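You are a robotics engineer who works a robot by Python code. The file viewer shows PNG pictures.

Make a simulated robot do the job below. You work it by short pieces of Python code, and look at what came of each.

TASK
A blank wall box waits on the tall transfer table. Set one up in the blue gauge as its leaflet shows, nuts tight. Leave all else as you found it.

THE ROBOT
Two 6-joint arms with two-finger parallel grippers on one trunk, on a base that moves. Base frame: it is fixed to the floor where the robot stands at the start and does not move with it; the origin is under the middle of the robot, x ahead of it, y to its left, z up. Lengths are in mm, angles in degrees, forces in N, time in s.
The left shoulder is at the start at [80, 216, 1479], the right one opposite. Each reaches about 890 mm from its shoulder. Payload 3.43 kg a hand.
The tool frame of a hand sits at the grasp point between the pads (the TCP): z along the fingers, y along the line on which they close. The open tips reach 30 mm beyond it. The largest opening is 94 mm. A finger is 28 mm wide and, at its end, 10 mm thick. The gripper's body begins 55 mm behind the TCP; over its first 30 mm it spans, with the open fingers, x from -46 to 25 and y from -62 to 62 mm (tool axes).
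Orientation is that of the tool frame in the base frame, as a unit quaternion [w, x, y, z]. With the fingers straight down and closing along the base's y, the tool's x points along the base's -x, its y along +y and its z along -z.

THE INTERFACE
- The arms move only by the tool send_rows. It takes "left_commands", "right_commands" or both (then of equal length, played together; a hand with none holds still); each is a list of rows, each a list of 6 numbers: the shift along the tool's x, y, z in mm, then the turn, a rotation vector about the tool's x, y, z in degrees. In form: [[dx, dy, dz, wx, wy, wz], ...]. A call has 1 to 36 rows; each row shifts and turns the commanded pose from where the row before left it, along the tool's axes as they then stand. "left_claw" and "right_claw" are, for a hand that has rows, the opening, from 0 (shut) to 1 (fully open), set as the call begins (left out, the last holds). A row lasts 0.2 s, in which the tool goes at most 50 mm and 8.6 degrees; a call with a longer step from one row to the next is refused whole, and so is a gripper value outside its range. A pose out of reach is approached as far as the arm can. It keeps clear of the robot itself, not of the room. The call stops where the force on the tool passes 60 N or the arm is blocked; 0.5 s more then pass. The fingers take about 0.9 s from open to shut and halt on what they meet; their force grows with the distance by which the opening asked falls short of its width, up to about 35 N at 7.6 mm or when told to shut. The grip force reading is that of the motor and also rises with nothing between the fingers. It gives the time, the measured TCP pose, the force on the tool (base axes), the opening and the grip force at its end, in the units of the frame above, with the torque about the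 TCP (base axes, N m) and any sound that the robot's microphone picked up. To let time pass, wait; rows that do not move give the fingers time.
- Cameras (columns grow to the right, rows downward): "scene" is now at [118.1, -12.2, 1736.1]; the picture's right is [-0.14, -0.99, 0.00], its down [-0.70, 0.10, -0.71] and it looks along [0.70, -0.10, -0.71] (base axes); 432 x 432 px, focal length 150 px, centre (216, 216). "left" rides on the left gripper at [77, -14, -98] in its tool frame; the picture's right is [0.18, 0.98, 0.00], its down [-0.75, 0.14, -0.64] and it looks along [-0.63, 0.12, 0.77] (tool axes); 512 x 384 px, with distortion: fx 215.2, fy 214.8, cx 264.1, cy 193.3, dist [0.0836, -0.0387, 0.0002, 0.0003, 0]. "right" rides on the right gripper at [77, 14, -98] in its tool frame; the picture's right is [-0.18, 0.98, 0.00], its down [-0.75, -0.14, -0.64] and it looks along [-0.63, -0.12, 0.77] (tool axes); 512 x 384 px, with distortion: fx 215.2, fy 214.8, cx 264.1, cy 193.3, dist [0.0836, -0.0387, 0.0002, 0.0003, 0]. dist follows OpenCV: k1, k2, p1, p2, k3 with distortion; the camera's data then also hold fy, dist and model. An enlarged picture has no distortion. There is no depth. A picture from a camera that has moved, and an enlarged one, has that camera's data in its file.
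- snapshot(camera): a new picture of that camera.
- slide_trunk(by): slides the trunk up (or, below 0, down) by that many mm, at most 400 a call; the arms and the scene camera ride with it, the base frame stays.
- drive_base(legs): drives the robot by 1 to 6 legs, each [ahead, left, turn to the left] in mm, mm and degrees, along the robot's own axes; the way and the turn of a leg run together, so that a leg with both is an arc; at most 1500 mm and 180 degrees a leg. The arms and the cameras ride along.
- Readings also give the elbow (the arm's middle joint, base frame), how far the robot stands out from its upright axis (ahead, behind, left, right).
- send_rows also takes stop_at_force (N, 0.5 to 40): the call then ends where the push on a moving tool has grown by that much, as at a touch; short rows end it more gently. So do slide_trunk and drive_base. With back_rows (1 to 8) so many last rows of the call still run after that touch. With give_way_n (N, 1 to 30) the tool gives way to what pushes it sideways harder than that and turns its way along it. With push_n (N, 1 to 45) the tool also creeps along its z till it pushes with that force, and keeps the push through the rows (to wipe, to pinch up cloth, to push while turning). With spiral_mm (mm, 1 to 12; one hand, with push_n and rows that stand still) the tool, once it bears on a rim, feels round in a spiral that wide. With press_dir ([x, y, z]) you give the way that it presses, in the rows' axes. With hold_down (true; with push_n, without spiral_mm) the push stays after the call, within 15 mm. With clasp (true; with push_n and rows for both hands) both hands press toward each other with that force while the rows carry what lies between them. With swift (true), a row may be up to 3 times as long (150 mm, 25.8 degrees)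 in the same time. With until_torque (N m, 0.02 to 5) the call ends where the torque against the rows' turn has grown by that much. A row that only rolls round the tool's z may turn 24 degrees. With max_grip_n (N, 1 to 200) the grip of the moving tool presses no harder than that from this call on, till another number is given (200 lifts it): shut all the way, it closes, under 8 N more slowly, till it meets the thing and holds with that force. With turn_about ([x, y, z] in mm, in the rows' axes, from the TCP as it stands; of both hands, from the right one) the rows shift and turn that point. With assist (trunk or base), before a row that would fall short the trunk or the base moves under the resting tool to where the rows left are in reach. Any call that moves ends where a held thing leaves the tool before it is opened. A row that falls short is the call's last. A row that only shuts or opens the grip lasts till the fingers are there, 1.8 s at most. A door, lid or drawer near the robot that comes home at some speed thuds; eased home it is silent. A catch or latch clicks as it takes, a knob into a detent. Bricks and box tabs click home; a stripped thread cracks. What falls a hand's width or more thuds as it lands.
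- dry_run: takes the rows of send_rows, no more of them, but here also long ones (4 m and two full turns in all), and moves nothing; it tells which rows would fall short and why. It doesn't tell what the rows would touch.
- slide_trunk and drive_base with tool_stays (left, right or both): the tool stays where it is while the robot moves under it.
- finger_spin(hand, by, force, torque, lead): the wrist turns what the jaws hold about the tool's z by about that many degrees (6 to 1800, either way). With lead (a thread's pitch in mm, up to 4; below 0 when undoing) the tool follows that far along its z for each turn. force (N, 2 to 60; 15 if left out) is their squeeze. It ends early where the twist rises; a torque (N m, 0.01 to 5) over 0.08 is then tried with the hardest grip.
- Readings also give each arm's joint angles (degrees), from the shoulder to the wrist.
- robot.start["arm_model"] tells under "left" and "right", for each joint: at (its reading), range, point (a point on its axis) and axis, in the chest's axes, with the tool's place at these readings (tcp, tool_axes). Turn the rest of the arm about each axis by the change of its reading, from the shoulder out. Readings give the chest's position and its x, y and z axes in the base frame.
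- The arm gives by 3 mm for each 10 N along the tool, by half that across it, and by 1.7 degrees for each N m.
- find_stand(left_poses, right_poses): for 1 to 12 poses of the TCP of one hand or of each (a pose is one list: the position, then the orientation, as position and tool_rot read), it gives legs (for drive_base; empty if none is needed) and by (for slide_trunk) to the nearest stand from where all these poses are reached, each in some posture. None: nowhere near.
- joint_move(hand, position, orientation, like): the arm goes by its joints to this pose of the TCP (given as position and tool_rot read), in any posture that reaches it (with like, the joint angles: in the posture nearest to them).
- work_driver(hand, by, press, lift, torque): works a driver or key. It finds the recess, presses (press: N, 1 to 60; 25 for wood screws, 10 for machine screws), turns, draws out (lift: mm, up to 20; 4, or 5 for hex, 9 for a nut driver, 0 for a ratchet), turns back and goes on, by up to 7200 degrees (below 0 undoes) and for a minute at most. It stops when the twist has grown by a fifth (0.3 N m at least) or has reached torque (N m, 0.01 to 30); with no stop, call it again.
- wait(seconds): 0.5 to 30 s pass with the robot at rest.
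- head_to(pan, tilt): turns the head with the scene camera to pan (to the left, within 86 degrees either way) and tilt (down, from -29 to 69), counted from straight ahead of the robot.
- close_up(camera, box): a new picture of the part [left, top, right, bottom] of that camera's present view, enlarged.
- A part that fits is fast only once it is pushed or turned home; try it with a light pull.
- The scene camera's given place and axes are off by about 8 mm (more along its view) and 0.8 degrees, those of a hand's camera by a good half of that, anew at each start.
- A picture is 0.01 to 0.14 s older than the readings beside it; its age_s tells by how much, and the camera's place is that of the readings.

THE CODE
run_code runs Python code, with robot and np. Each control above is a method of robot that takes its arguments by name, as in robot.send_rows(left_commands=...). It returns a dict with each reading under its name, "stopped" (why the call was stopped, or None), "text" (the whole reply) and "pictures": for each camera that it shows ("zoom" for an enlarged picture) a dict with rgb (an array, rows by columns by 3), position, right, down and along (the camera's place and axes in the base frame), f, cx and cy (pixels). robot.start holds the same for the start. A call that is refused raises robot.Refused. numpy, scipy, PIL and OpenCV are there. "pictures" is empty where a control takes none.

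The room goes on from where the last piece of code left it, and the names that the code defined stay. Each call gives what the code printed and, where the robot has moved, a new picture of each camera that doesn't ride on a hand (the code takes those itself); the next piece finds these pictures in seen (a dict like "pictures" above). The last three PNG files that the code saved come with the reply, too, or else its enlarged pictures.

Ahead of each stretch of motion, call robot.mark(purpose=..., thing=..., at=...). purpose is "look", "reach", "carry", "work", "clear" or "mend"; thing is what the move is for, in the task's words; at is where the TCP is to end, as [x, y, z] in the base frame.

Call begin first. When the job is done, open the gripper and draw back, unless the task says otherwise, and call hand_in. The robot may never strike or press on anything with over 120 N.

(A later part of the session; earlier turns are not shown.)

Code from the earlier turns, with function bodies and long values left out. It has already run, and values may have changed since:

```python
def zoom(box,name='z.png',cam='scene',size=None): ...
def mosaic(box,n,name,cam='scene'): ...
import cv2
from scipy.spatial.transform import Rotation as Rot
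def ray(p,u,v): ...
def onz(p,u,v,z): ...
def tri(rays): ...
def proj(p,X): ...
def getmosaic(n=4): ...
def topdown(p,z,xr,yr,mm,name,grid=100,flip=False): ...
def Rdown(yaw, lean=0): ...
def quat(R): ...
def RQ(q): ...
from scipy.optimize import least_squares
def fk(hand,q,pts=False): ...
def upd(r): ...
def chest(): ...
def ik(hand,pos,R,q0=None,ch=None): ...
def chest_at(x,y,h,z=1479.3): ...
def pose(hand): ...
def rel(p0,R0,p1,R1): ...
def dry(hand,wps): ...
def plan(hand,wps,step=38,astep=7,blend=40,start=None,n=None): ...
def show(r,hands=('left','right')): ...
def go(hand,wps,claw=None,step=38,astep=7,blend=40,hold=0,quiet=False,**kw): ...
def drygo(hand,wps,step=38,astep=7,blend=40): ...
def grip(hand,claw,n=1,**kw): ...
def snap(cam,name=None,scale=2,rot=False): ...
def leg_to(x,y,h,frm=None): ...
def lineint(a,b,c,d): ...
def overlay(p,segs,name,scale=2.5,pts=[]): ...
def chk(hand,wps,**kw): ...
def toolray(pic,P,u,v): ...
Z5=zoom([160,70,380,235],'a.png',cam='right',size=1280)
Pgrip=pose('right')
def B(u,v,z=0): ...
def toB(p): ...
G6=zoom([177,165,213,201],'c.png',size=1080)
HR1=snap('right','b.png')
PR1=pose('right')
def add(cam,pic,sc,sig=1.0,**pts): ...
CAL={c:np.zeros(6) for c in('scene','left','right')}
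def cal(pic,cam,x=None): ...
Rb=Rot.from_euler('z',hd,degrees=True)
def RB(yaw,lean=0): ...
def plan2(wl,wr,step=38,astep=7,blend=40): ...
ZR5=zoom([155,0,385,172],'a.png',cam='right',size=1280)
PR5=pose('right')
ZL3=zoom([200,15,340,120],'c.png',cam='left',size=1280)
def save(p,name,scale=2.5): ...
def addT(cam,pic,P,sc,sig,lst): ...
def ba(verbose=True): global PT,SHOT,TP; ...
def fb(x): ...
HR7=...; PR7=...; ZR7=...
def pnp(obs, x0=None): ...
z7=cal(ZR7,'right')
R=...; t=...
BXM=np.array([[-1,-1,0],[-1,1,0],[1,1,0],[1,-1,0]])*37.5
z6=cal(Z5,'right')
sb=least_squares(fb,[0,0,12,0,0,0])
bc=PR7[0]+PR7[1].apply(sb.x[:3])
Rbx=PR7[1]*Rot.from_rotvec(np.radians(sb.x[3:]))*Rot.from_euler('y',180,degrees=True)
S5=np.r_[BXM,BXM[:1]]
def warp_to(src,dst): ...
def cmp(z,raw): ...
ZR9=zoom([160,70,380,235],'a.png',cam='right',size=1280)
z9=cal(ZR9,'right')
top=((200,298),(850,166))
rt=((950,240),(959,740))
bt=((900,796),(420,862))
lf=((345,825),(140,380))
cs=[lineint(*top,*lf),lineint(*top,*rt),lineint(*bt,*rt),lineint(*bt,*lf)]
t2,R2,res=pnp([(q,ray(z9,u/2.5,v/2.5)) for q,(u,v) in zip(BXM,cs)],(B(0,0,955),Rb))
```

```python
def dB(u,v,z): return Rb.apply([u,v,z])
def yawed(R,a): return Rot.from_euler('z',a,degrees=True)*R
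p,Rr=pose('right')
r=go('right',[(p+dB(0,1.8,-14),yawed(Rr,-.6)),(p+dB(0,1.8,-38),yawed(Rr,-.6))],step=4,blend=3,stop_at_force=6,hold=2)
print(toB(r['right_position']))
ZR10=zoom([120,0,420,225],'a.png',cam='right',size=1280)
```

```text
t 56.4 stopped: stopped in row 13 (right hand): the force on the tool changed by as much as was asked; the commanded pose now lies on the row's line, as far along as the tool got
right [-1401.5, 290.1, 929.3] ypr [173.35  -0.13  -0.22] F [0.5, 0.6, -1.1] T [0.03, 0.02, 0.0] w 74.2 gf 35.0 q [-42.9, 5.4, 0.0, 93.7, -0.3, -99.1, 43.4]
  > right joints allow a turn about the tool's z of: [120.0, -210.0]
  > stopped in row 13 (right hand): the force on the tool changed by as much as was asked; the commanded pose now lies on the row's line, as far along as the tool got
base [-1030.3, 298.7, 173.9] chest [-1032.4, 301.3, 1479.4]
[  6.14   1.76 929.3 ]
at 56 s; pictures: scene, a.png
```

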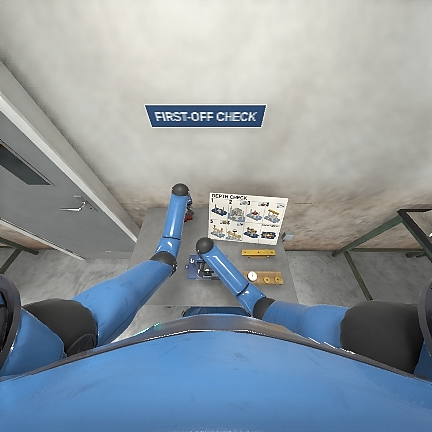

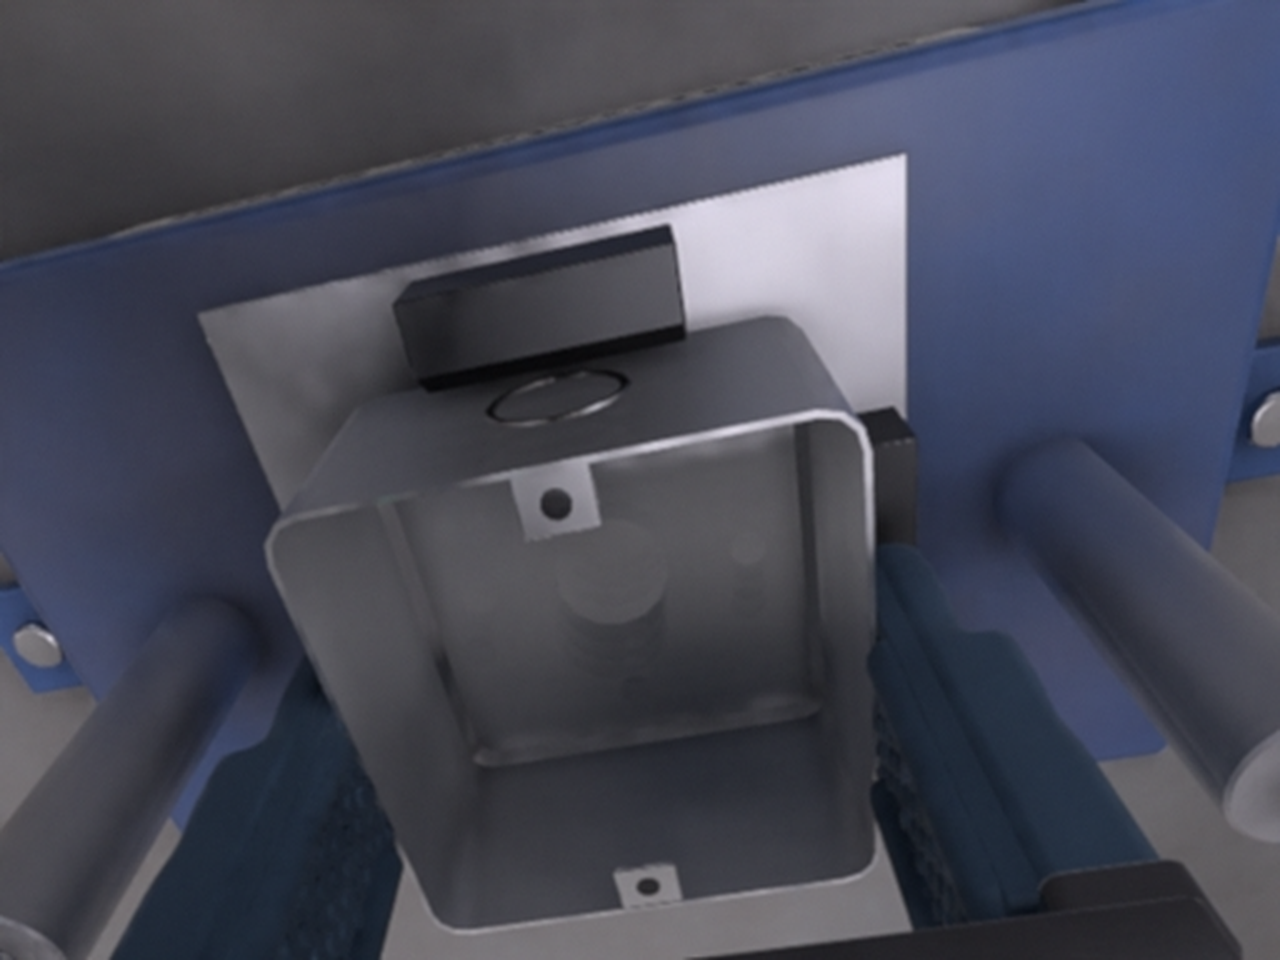

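```python
def zoomc(box,name,cam):
    return cal(zoom(box,name,cam,size=1280 if cam!='scene' else 1080),cam)
add('right',ZR10,2.5,1,pFR=(198,313),pFL=(906,153),sR=(38,646))
robot.mark(purpose='clear',thing='blank wall box',at=list(B(6,2,1020)))
r=grip('right',0.93)
zl=cal(ZL3,'left');red=onz(zl,603/2.5,787/2.5,PT['red'][2]);print(toB(red),toB(PT['red']))
C=np.array([toB(onz(zl,u/2.5,v/2.5,red[2]-45)) for u,v in [(366,182),(990,318),(826,822),(331,729)]]);print(C.mean(0),[round(np.linalg.norm(C[i]-C[i-1]),1) for i in range(4)],[round(np.degrees(np.arctan2(*(C[i]-C[i-1])[1::-1])),1) for i in range(4)])
RL=RB(25,22);pl=(red+PT['red'])/2-[0,0,9]-RL.apply([0,0,15]);print(toB(pl))
p,Rr=pose('right');hM=toB(PT['hM']);print(hM)
wr=[(p+[0,0,55],Rr),(B(10,-5,1040),RB(3,10)),(B(45,-130,1040),Rot.from_rotvec(dB(0,-np.radians(10),0))*RB(42,0)),(B(hM[0],hM[1],975),RB(90,0))]
wl=[(pl+dB(-5,-2,55),RL),(pl+dB(0,0,32),RL)]
chk('right',wr,step=30);
a,b=plan2(wl,wr,step=32,blend=25)
t=robot.dry_run(left_commands=a,right_commands=b)['text'];print(len(a),t)
if 'every' in t:
    robot.mark(purpose='reach',thing='red block of the gauge',at=list(pl))
    r=upd(robot.send_rows(left_commands=a,right_commands=b));show(r)
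    print(toB(r['left_position']),toB(r['right_position']))
    ZL5=zoom([170,40,370,190],'a.png',cam='left',size=1280);PL5=pose('left')
    ZR11=zoom([130,0,400,235],'b.png',cam='right',size=1280);PR11=pose('right')
    G10=zoom([184,242,232,290],'c.png',size=1080)
```

```text
t 57.9 stopped: None
right [-1401.7, 290.1, 928.9] ypr [173.35  -0.13  -0.22] F [0.0, -0.4, 0.2] T [-0.03, -0.01, 0.0] w 87.2 gf 0.1 q [-42.8, 5.4, 0.0, 93.6, -0.3, -99.0, 43.4]
  > left_mean force: [0.22, -0.05, 0.27]
  > right_mean force: [0.0, 0.31, 0.21]
  > right joints allow a turn about the tool's z of: [120.0, -210.0]
base [-1030.3, 298.7, 173.9] chest [-1032.2, 301.2, 1479.4]
[338.05 162.03 917.98] [338.94 162.67 917.98]
[339.62 162.94 872.98] [np.float64(66.2), np.float64(66.8), np.float64(66.2), np.float64(67.2)] [np.float64(-155.4), np.float64(114.8), np.float64(24.9), np.float64(-65.2)]
[333.4  159.97 922.89]
[  80.44 -289.95  879.89]
qmin [ -44.07   -2.64    0.     95.22   -6.61 -111.27  -94.03] qmax [   4.12    5.83    0.    121.21    0.77 -100.88   43.51] err 0.0
18 every row is in reach
t 62.1 stopped: None
left [-1746.0, 168.9, 956.8] ypr [-161.13  -22.      0.09] F [0.9, -0.4, -0.2] T [-0.03, 0.02, 0.02] w 52.0 gf 0.0 q [-4.3, 33.8, 0.0, 53.5, -11.4, -68.2, 31.7]
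right [-1443.9, 589.8, 973.5] ypr [-96.32  -0.33  -0.14] F [0.0, -0.1, -0.6] T [0.02, -0.02, -0.01] w 87.2 gf 0.1 q [4.6, 2.0, 0.0, 105.8, 0.3, -107.6, -94.3]
  > left joints allow a turn about the tool's z of: [200.0, -140.0]
  > right joints allow a turn about the tool's z of: [260.0, -70.0]
base [-1030.3, 298.8, 173.9] chest [-1032.1, 301.1, 1479.4]
[335.59 159.34 956.8 ] [  80.56 -291.63  973.5 ]
at 62 s; pictures: scene, a.png, b.png, c.png
```

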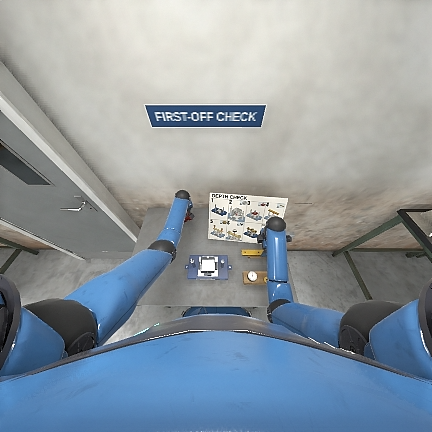

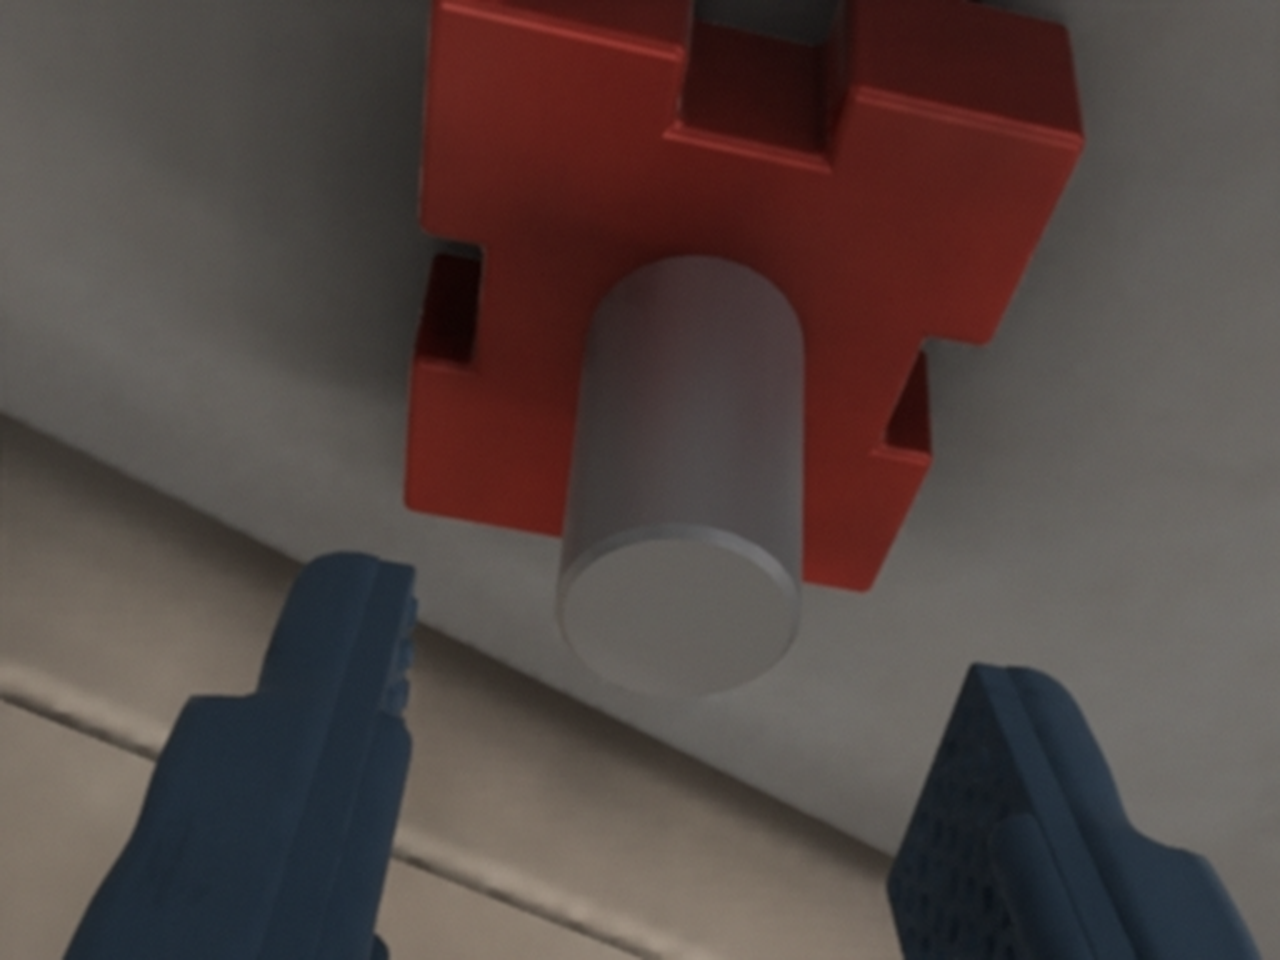

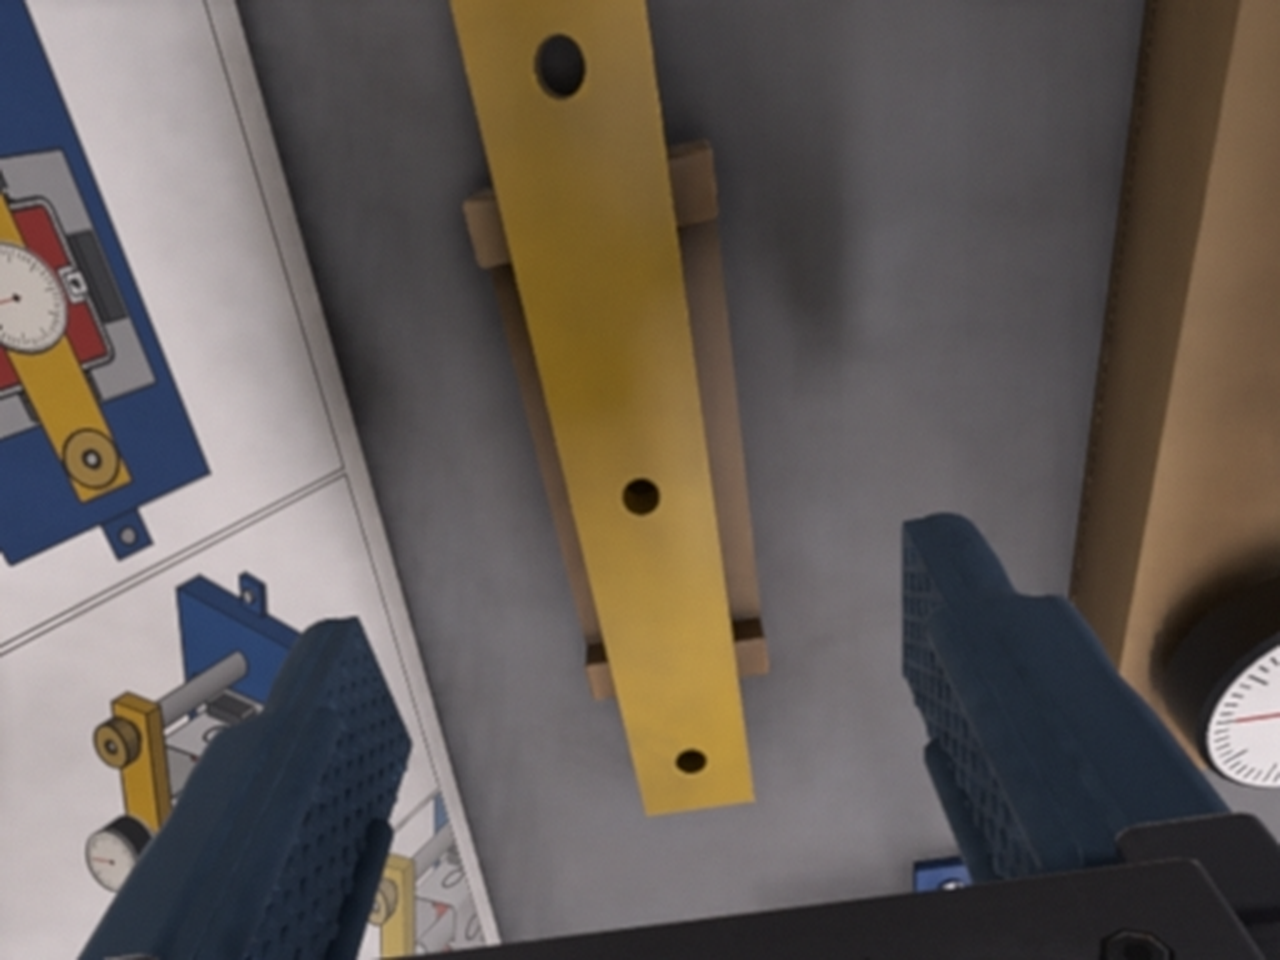

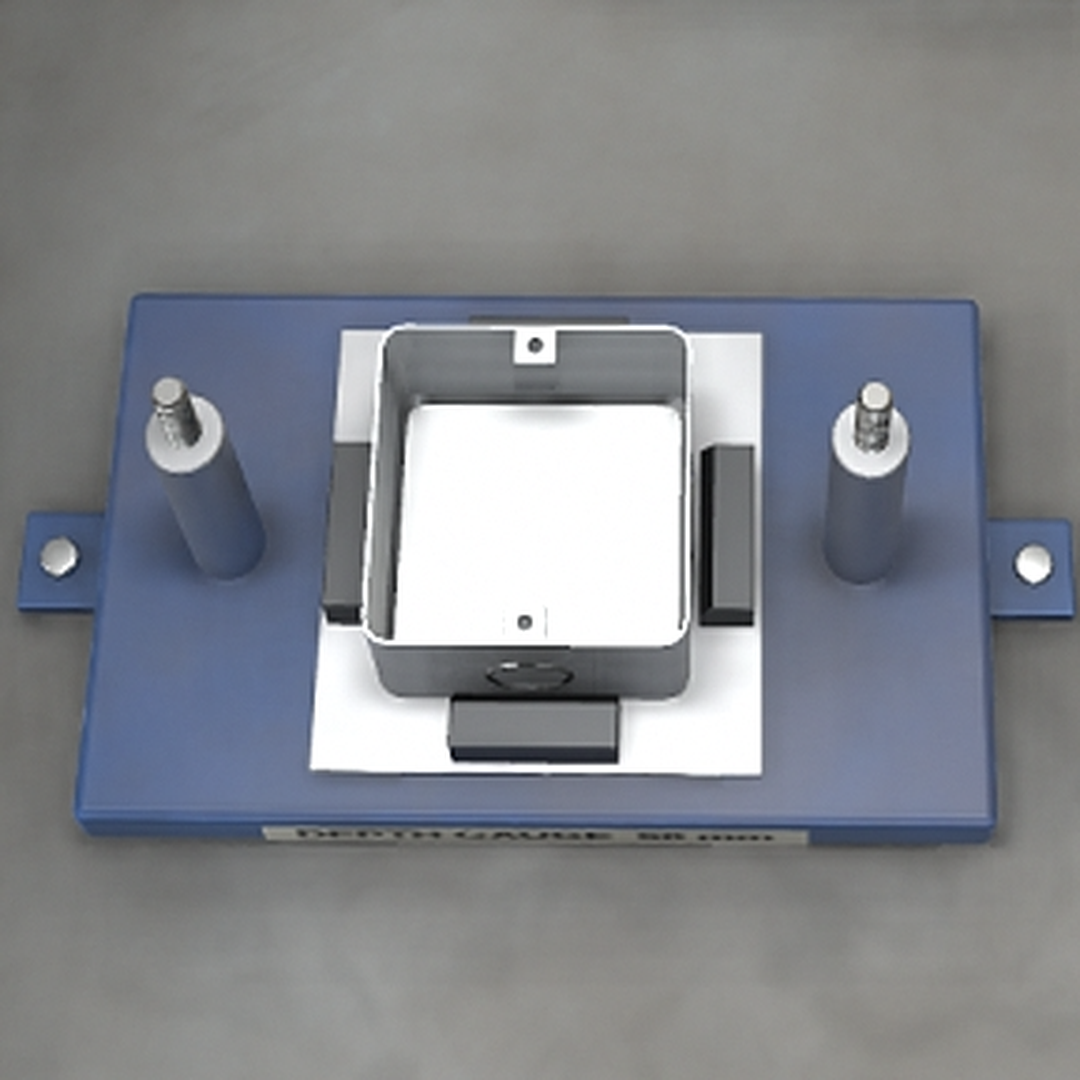

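```python
add('left',ZL5,2.5,1,red=(678,616),rFL=(1086,133),rBL=(868,592),rBR=(403,508))
add('left',ZL3,2.5,1,rFL=(990,318),rBL=(826,822),rBR=(331,729),rFR=(366,182))
add('scene',G6,2.5,1,rBL=(370,497),rBR=(599,429),rFR=(684,580),rFL=(448,654))
add('right',ZR11,2.5,1,hR=(560,66),hM=(641,496),hL=(691,761))
add('scene',G10,2.5,.7,pFR=(761,774),pFL=(310,769),pBL=(341,331),pBR=(763,334),lugF=(525,622),lugB=(535,345))
HR11=snap('right','a.png')
ba()
def tipfit(pic,w,pts,P):
    # tool position from the fingertips seen in the same picture (orientation from the readings)
    Q=[(14,-(w/2+2.1),30.8),(14,w/2+2.1,30.8),(-14,-(w/2+2.1),30.8),(-14,w/2+2.1,30.8)]
    rays=[]
    for q,uv in zip(Q,pts):
        if uv is None: continue
        o,d=ray(pic,uv[0]/2.5,uv[1]/2.5);rays.append((o-P[1].apply(q),d))
    return tri(rays)
zl=cal(ZL5,'left')
tp,res=tipfit(zl,52,[(414,566),(972,663),None,(887,888)],PL5);print(toB(tp),res,toB(PL5[0]))
CAML=PL5[1].inv().apply(zl['position']-tp);print('cam in tool',CAML)
k=onz(zl,678/2.5,616/2.5,PT['red'][2]);print(toB(k))
print('move',Rb.inv().apply(k-[0,0,9]-RL.apply([0,0,15])-tp))
zr=cal(ZR11,'right')
tp2,res=tipfit(zr,87.2,[(358,617),(904,522),(411,745),None],PR11);print(toB(tp2),res,toB(PR11[0]));CAMR=PR11[1].inv().apply(zr['position']-tp2);print(CAMR)
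```

```text
scene [-1.11 -0.42  4.72  0.08 -0.31 -0.34]
left [-6.29  3.7   3.64  0.65 -0.09  0.11]
right [-0.99  2.49 -7.04  0.1   0.2  -0.18]
pFR [-52.2  -53.84 872.33] maxres 2.2 8
pFL [-52.27  53.49 872.33] maxres 1.6 8
pBL [ 54.93  53.97 872.34] maxres 2.2 5
pBR [ 55.07 -54.33 872.33] maxres 1.2 3
sR [   1.99 -122.12  859.18] maxres 0.8 7
studR [  1.26 -78.09 981.72] maxres 2.4 5
studL [  0.96  77.87 981.54] maxres 2.0 5
shR [  1.69 -77.88 954.14] maxres 0.5 4
shL [  0.14  77.76 954.72] maxres 1.2 3
sL [  1.53 122.01 859.15] maxres 0.5 5
leafL [177.6    6.07 858.06] maxres 0.5 3
red [341.59 163.14 916.16] maxres 0.4 5
dial [ -58.42 -230.3   915.02] maxres 0.7 4
nut1 [ -74.16 -303.51  904.08] maxres 0.3 4
nut2 [ -71.43 -358.35  904.11] maxres 0.5 4
hL [  81.8  -212.04  879.11] maxres 0.4 6
hM [  82.   -290.31  878.75] maxres 0.6 6
hR [  82.11 -368.53  879.08] maxres 0.3 5
leafTL [ 323.27   -7.42 1119.3 ] maxres 0.3 2
leafTR [ 290.53 -427.18 1114.74] maxres 0.3 2
leafR [ 139.17 -411.95  855.9 ] maxres 2.0 4
rFL [297.55 179.46 873.63] maxres 0.4 3
rBL [358.16 207.79 872.85] maxres 0.5 3
rBR [385.99 147.01 873.04] maxres 0.7 3
rFR [324.26 118.82 876.23] maxres 0.2 2
scene [-0.44 -0.85  0.49 -0.08  0.04  0.  ]
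left [-1.63  0.17  0.4  -0.15 -0.09  0.11]
right [-0.11  0.26  0.31  0.2  -0.05  0.03]
scene [ 0.15 -0.23 -0.74  0.06  0.01  0.02]
right [-0.05 -0.57 -0.09  0.09  0.01 -0.1 ]
left [-0.68  0.49  0.46 -0.07 -0.03 -0.02]
scene [ 0.27  0.97  0.4   0.04 -0.07 -0.06]
right [ 0.64 -0.11 -0.2   0.08  0.04 -0.02]
right [ 0.21 -0.1  -0.57 -0.   -0.02  0.02]
left [ 1.09  0.21 -0.11 -0.01  0.04  0.02]
right [ 0.36 -0.5  -0.08  0.05  0.02  0.02]
scene [-0.16  0.05  0.12 -0.   -0.03 -0.01]
{'s1': array([ 27.93,  36.62, -68.82]), 's2': array([ 27.66,  20.19, -68.69]), 'c2': array([ 26.81,  43.9 , -78.02]), 'tn': array([14.06,  1.57, 30.83]), 'tf': array([-13.72,   1.57,  30.84])} [0.86 0.38 0.76 0.59 0.72 0.83 0.58 0.57 0.4  0.64 1.04 1.05 3.84 2.82 2.26 1.38 1.7  3.38]
[336.74 160.4  956.29] [0.13, 0.07, 0.16] [335.59 159.34 956.8 ]
cam in tool [ 71.29 -19.69 -97.71]
[342.15 162.01 916.16]
move [  0.32  -0.77 -35.22]
[  83.45 -290.16  974.13] [0.33, 0.32, 0.16] [  80.56 -291.63  973.5 ]
[  80.7    14.75 -105.96]
at 62 s; pictures: a.png
```

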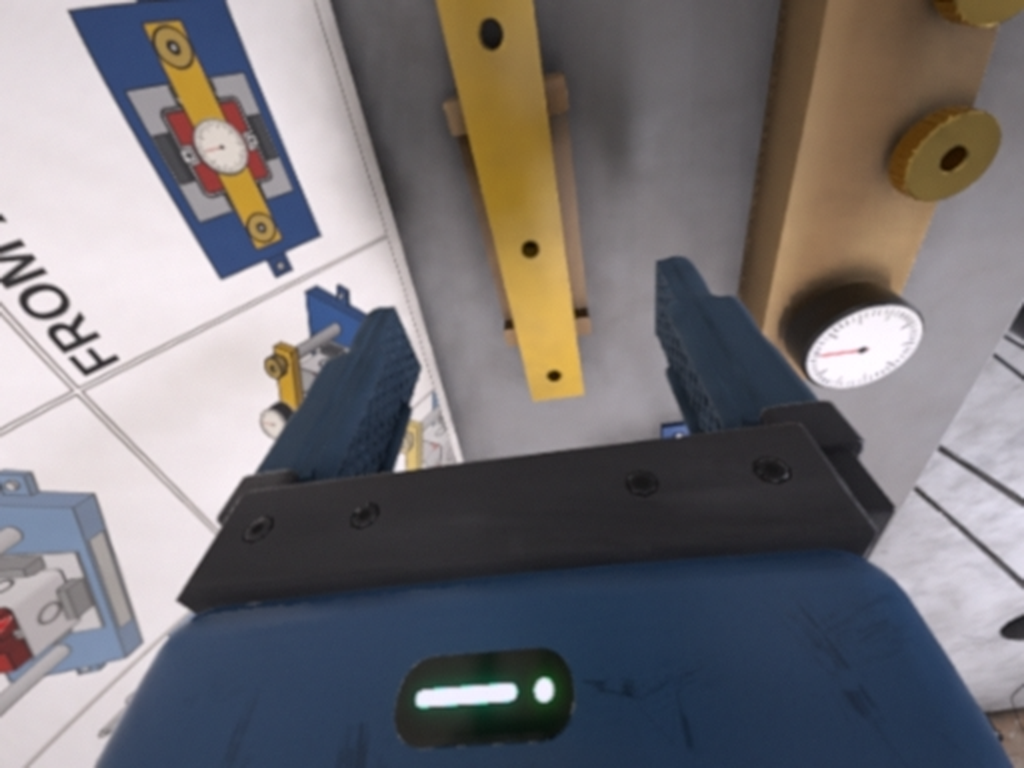

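```python
add('right',HR11,2,2.5,nut1=(954,158),dial=(863,351))
p,R=pose('left')
r=go('left',[(p+dB(0.3,-0.7,-35),R)],step=12)
r=grip('left',0)
ZL6=zoom([190,50,390,200],'a.png',cam='left',size=1280);PL6=pose('left')
```

```text
t 63.2 stopped: None
left [-1745.1, 169.5, 919.9] ypr [-161.13  -22.      0.09] F [0.0, 0.3, -0.2] T [-0.02, 0.0, 0.03] w 52.0 gf 0.1 q [-4.4, 35.7, 0.0, 43.7, -12.2, -60.4, 33.6]
  > left joints allow a turn about the tool's z of: [200.0, -130.0]
base [-1030.3, 298.8, 173.9] chest [-1032.3, 301.4, 1479.4]
t 64.7 stopped: None
left [-1744.8, 169.6, 920.2] ypr [-161.15  -22.01    0.21] F [1.2, -0.3, 0.7] T [-0.05, -0.01, 0.01] w 25.4 gf 34.9 q [-4.4, 35.7, 0.0, 43.8, -12.3, -60.6, 33.6]
  > left_mean force: [0.43, 0.0, -0.06]
  > right_mean force: [-0.02, 0.01, -0.05]
  > left joints allow a turn about the tool's z of: [200.0, -130.0]
base [-1030.3, 298.8, 173.9] chest [-1032.3, 301.3, 1479.4]
at 65 s; pictures: scene, a.png
```

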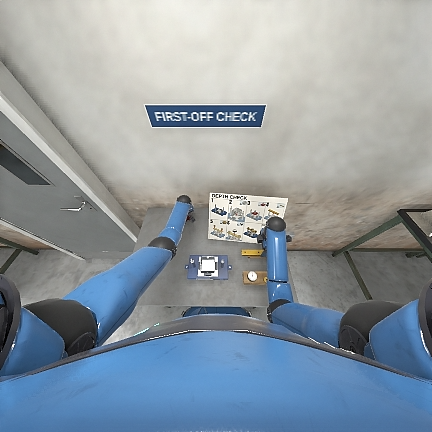

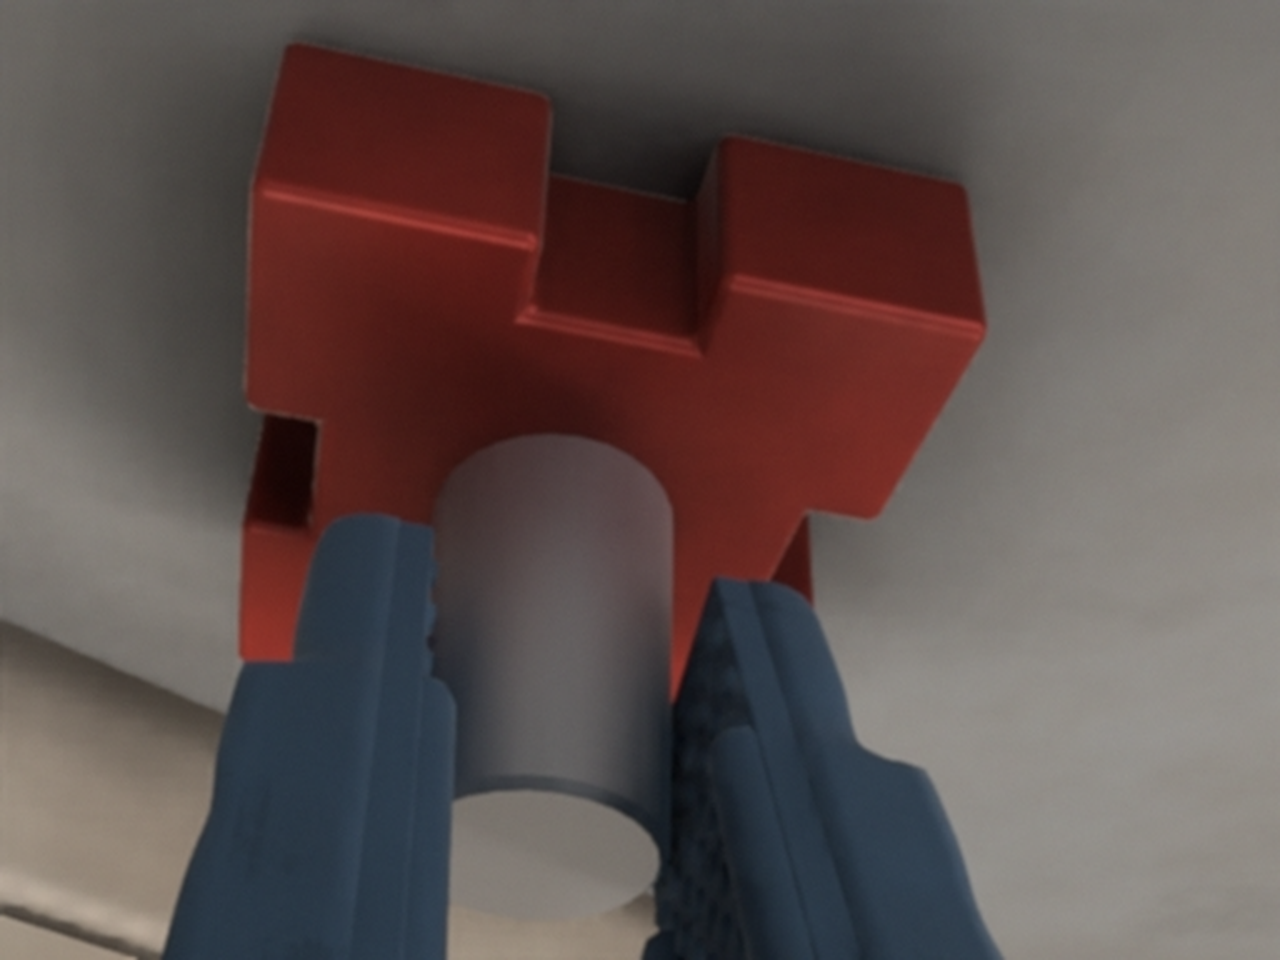

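```python
robot.mark(purpose='carry',thing='red block of the gauge',at=list(B(-5,0,941)))
r=upd(robot.slide_trunk(by=29));show(r)
p,R=pose('left')
wps=[(B(315,158,1010),RB(22,22)),(B(150,110,1068),RB(10,22)),(B(10,10,1065),RB(1,22)),(B(-5,0,1003),RB(0,22))]
chk('left',wps,step=30,blend=35)
t=drygo('left',wps,step=30,blend=35)
if 'every' in t and r['left_gripper_width']>20:
    r=go('left',wps,step=30,blend=35);print(toB(r['left_position']))
    ZL7=zoom([190,50,390,200],'a.png',cam='left',size=1280);PL7=pose('left')
    ZL8=zoom([110,0,440,245],'b.png',cam='left',size=1280)
    ZR12=zoom([300,130,440,235],'c.png',cam='right',size=1280)
```

```text
t 65.8 stopped: None
left [-1743.5, 169.8, 950.2] ypr [-161.27  -21.87    0.13] F [0.4, 0.2, -3.7] T [0.02, -0.07, -0.01] w 25.4 gf 34.7 q [-4.5, 35.7, 0.0, 43.8, -12.2, -60.7, 33.6]
right [-1446.2, 589.7, 1002.3] ypr [-96.32  -0.32   0.02] F [-0.1, -0.1, 0.1] T [-0.03, -0.01, 0.03] w 87.2 gf 0.1 q [4.6, 1.8, 0.0, 105.9, 0.3, -107.5, -94.2]
base [-1030.2, 298.7, 173.9] chest [-1031.6, 299.6, 1508.0]
qmin [-40.21 -14.57   0.    48.98 -14.01 -98.16  19.68] qmax [ -4.46  33.91   0.   126.19  -8.03 -63.97  38.58] err 0.0
18 every row is in reach
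t 69.8 stopped: None
left [-1390.8, 293.0, 1001.7] ypr [174.31 -22.18  -0.17] F [0.3, 0.6, -4.7] T [-0.01, -0.08, 0.04] w 25.4 gf 34.7 q [-40.4, -14.6, 0.0, 119.2, -14.2, -87.4, 39.1]
  > left joints allow a turn about the tool's z of: [210.0, -130.0]
base [-1030.3, 298.7, 173.9] chest [-1030.9, 301.0, 1507.5]
[  -4.18   -2.27 1001.7 ]
at 70 s; pictures: scene, a.png, b.png, c.png
```

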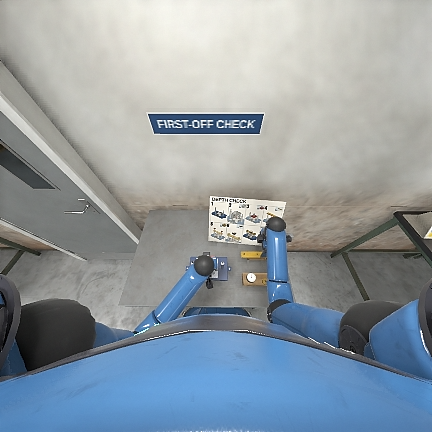

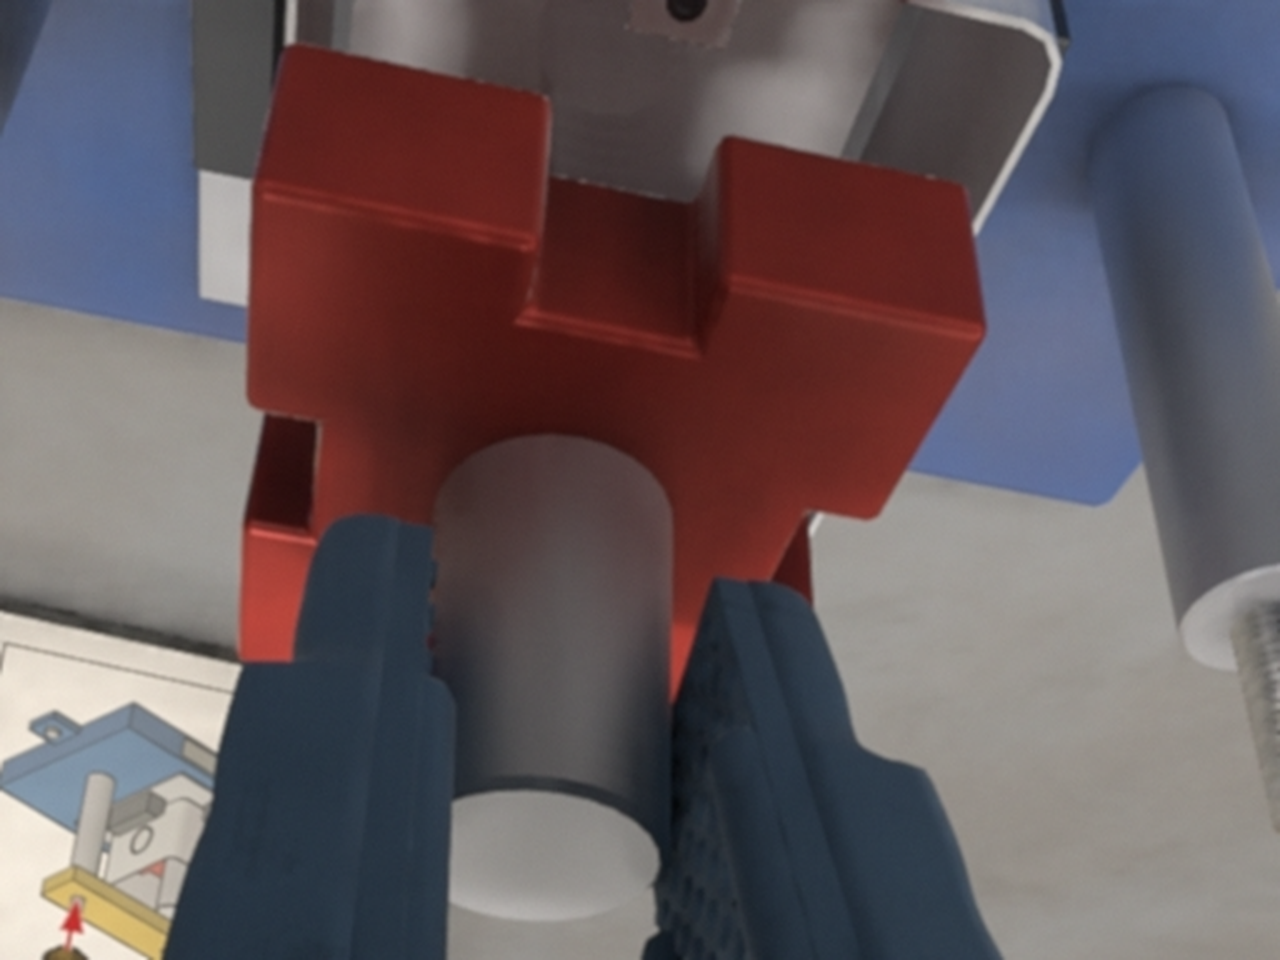

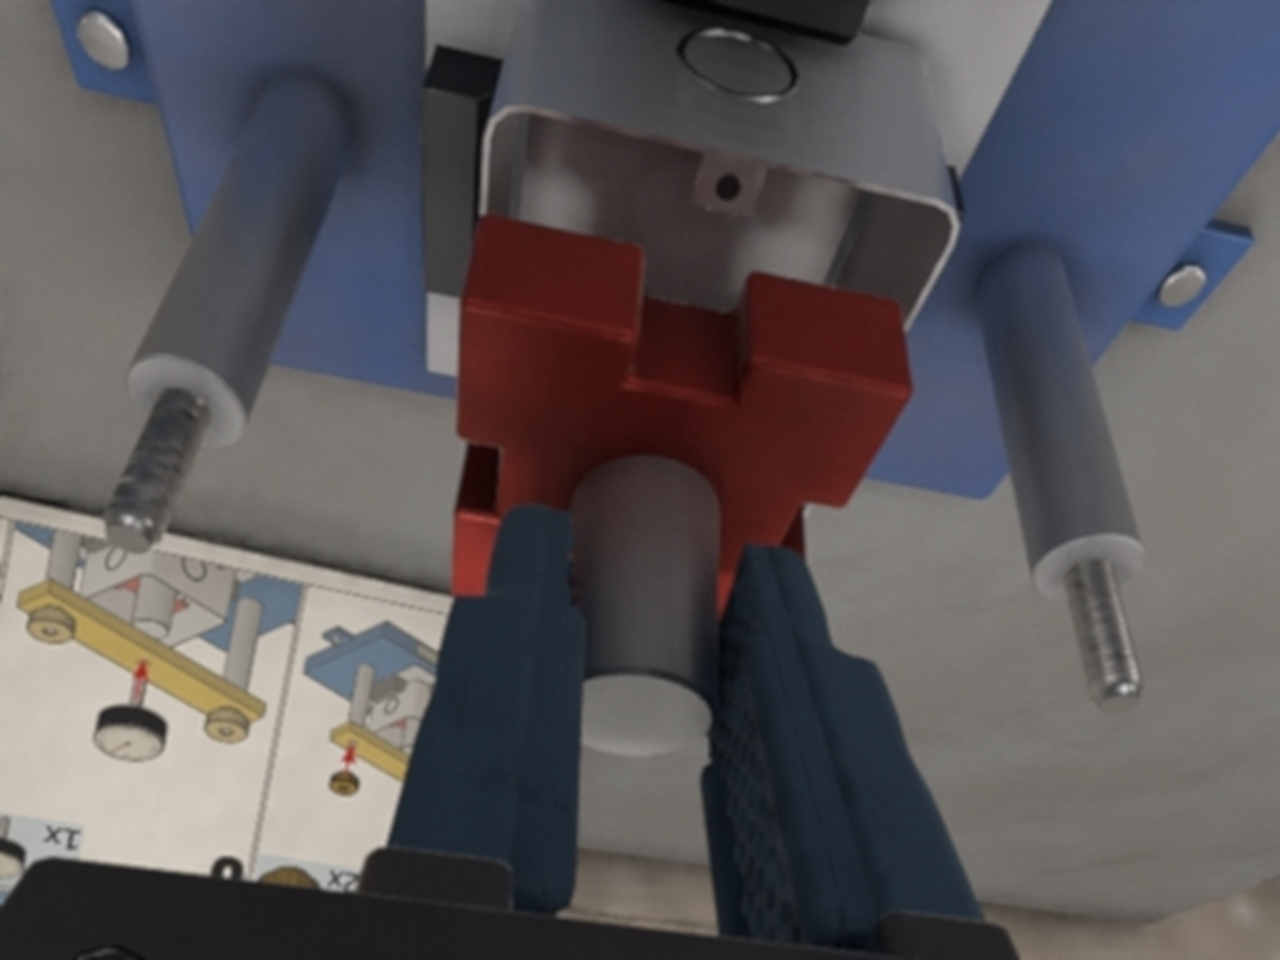

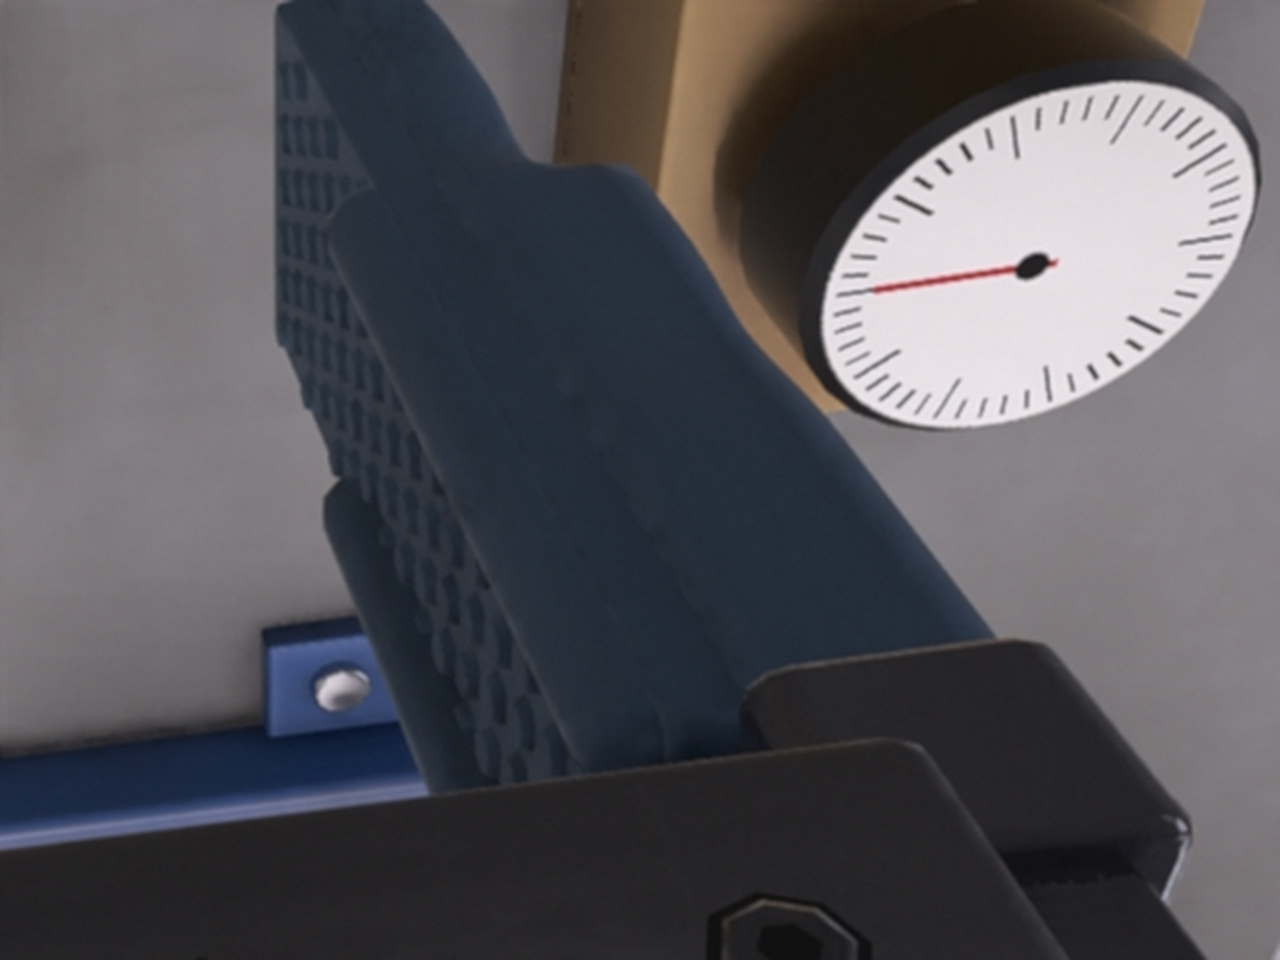

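```python
p8=dict(sR=(101,41),sL=(1184,289),shR=(186,400),shL=(1089,567),studR=(129,535),studL=(1118,698),pBR=(428,372),lugF=(728,187))
add('left',ZL8,2.5,1.2,**p8);add('right',ZR12,2.5,1,dial=(1033,266),sR=(342,693))
add('right',ZR10,2.5,1.5,lugF=(556,504),lugB=(648,886))
ba(False);print(CAL)
G0=(PT['pFR']+PT['pFL']+PT['pBL']+PT['pBR'])/4*[1,1,0];zP=PT['pFR'][2];print(zP)
GM={k:toB(v)-[0,0,zP] for k,v in PT.items()}
for k in('studR','studL','shR','shL','lugF','lugB','sR','sL','red','rFL','rBL','rBR','rFR'):print(k,GM[k])
z8=cal(ZL8,'left');z7=cal(ZL7,'left')
tg,Rg,res=pnp([(GM[k],ray(z8,u/2.5,v/2.5)) for k,(u,v) in p8.items()],(B(0,0,zP),Rb));print('gauge',toB(tg),np.degrees((Rb.inv()*Rg).as_rotvec()),res)
def blockfit(a):
    def model(n,dd,h): return [(-a,-a,0),(-a,a,0),(-a,-a,-h),(-a,a,-h),(-n,-a,0),(-n,a,0),(a,-a,0),(-a,-n,-h),(-a,n,-h),(-n,-a+dd,0),(-n,a-dd,0),(n,-a,0)]
    uv=[(254,180),(989,328),(288,41),(966,183),(244,407),(878,521),(238,660),(551,95),(722,134),(320,421),(808,511),(244,522)]
    rr=[ray(z7,u/2.5,v/2.5) for u,v in uv]
    def f(x):
        R=Rg*Rot.from_rotvec(np.radians(x[3:6]));out=[]
        for q,(o,d) in zip(model(*x[6:]),rr):
            v=tg+Rg.apply(x[:3])+R.apply(q)-o;out.append(1e3*(v/np.linalg.norm(v)-d))
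        return np.concatenate(out+[x[3:5]/.5])
    s_=least_squares(f,[0,0,80,0,0,0,8,7,18]);return s_.x,np.abs(s_.fun).max()
for a in (33,33.5,34):print(a,blockfit(a))
print('expected top height',np.mean([GM[k][2] for k in('rFL','rBL','rBR')])+1001.7-920.2, 'cam rise',ZL7['position'][2]-ZL6['position'][2])
for nm,pc in(('grip',cal(ZL6,'left')),):
    print(toB(onz(pc,555/2.5,853/2.5,PT['red'][2])),toB(PT['red']))
print('knob now',Rg.inv().apply(onz(z7,555/2.5,853/2.5,PT['red'][2]+81.5)-tg))
```

```text
{'scene': array([-0.7 , -0.7 ,  4.31,  0.06, -0.34, -0.27]), 'left': array([-6.41,  3.39,  4.01,  0.31, -0.19,  0.03]), 'right': array([-0.72,  2.66, -6.86,  0.21,  0.13, -0.13])}
872.8004015551609
studR [ -0.15 -77.91 109.38]
studL [ -0.26  77.78 109.11]
shR [  0.29 -78.06  81.38]
shL [-0.78 77.92 81.81]
lugF [-32.83   0.8   50.27]
lugB [32.38  0.97 50.13]
sR [   0.05 -121.96  -12.96]
sL [ -0.15 121.99 -12.94]
red [341.41 163.22  43.2 ]
rFL [297.47 179.6    0.46]
rBL [358.28 208.04  -0.04]
rBR [386.43 147.19  -0.09]
rFR [324.39 118.9    2.8 ]
gauge [ -2.5    2.26 873.62] [0.14 0.39 0.13] [1.  1.3 1.8 0.5 1.1 0.5 1.4 0.1]
33 (array([ 5.35, -2.17, 81.41, -0.2 , -0.26,  0.17,  8.26,  7.36, 20.48]), np.float64(1.694147750855135))
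33.5 (array([ 7.04, -1.89, 79.77, -0.2 , -0.26,  0.17,  8.39,  7.47, 20.79]), np.float64(1.6941478369218999))
34 (array([ 8.73, -1.6 , 78.12, -0.2 , -0.26,  0.17,  8.51,  7.58, 21.1 ]), np.float64(1.694142644123764))
expected top height 81.60840901526694 cam rise 81.39999999999998
[338.51 164.13 916.  ] [341.41 163.22 916.  ]
knob now [  2.93  -0.17 123.91]
at 70 s; pictures: none, as the robot has not moved
```

```python
p,R=pose('left')
r=go('left',[(p+dB(-5.2,3.0,-8),yawed(R,-.2))],step=4);print(toB(r['left_position']))
ZL9=zoom([205,20,385,155],'a.png',cam='left',size=1280);PL9=pose('left')
ZL10=zoom([110,0,440,245],'b.png',cam='left',size=1280)
```

```text
t 70.9 stopped: None
left [-1386.8, 288.0, 994.5] ypr [173.73 -22.07  -0.18] F [-0.9, -0.7, -4.8] T [0.0, -0.06, -0.01] w 25.4 gf 34.8 q [-40.2, -15.8, 0.0, 118.8, -13.9, -85.8, 38.9]
  > left joints allow a turn about the tool's z of: [210.0, -130.0]
base [-1030.3, 298.8, 173.9] chest [-1030.9, 300.9, 1507.5]
[-10.07   1.99 994.5 ]
at 71 s; pictures: scene, a.png, b.png
```

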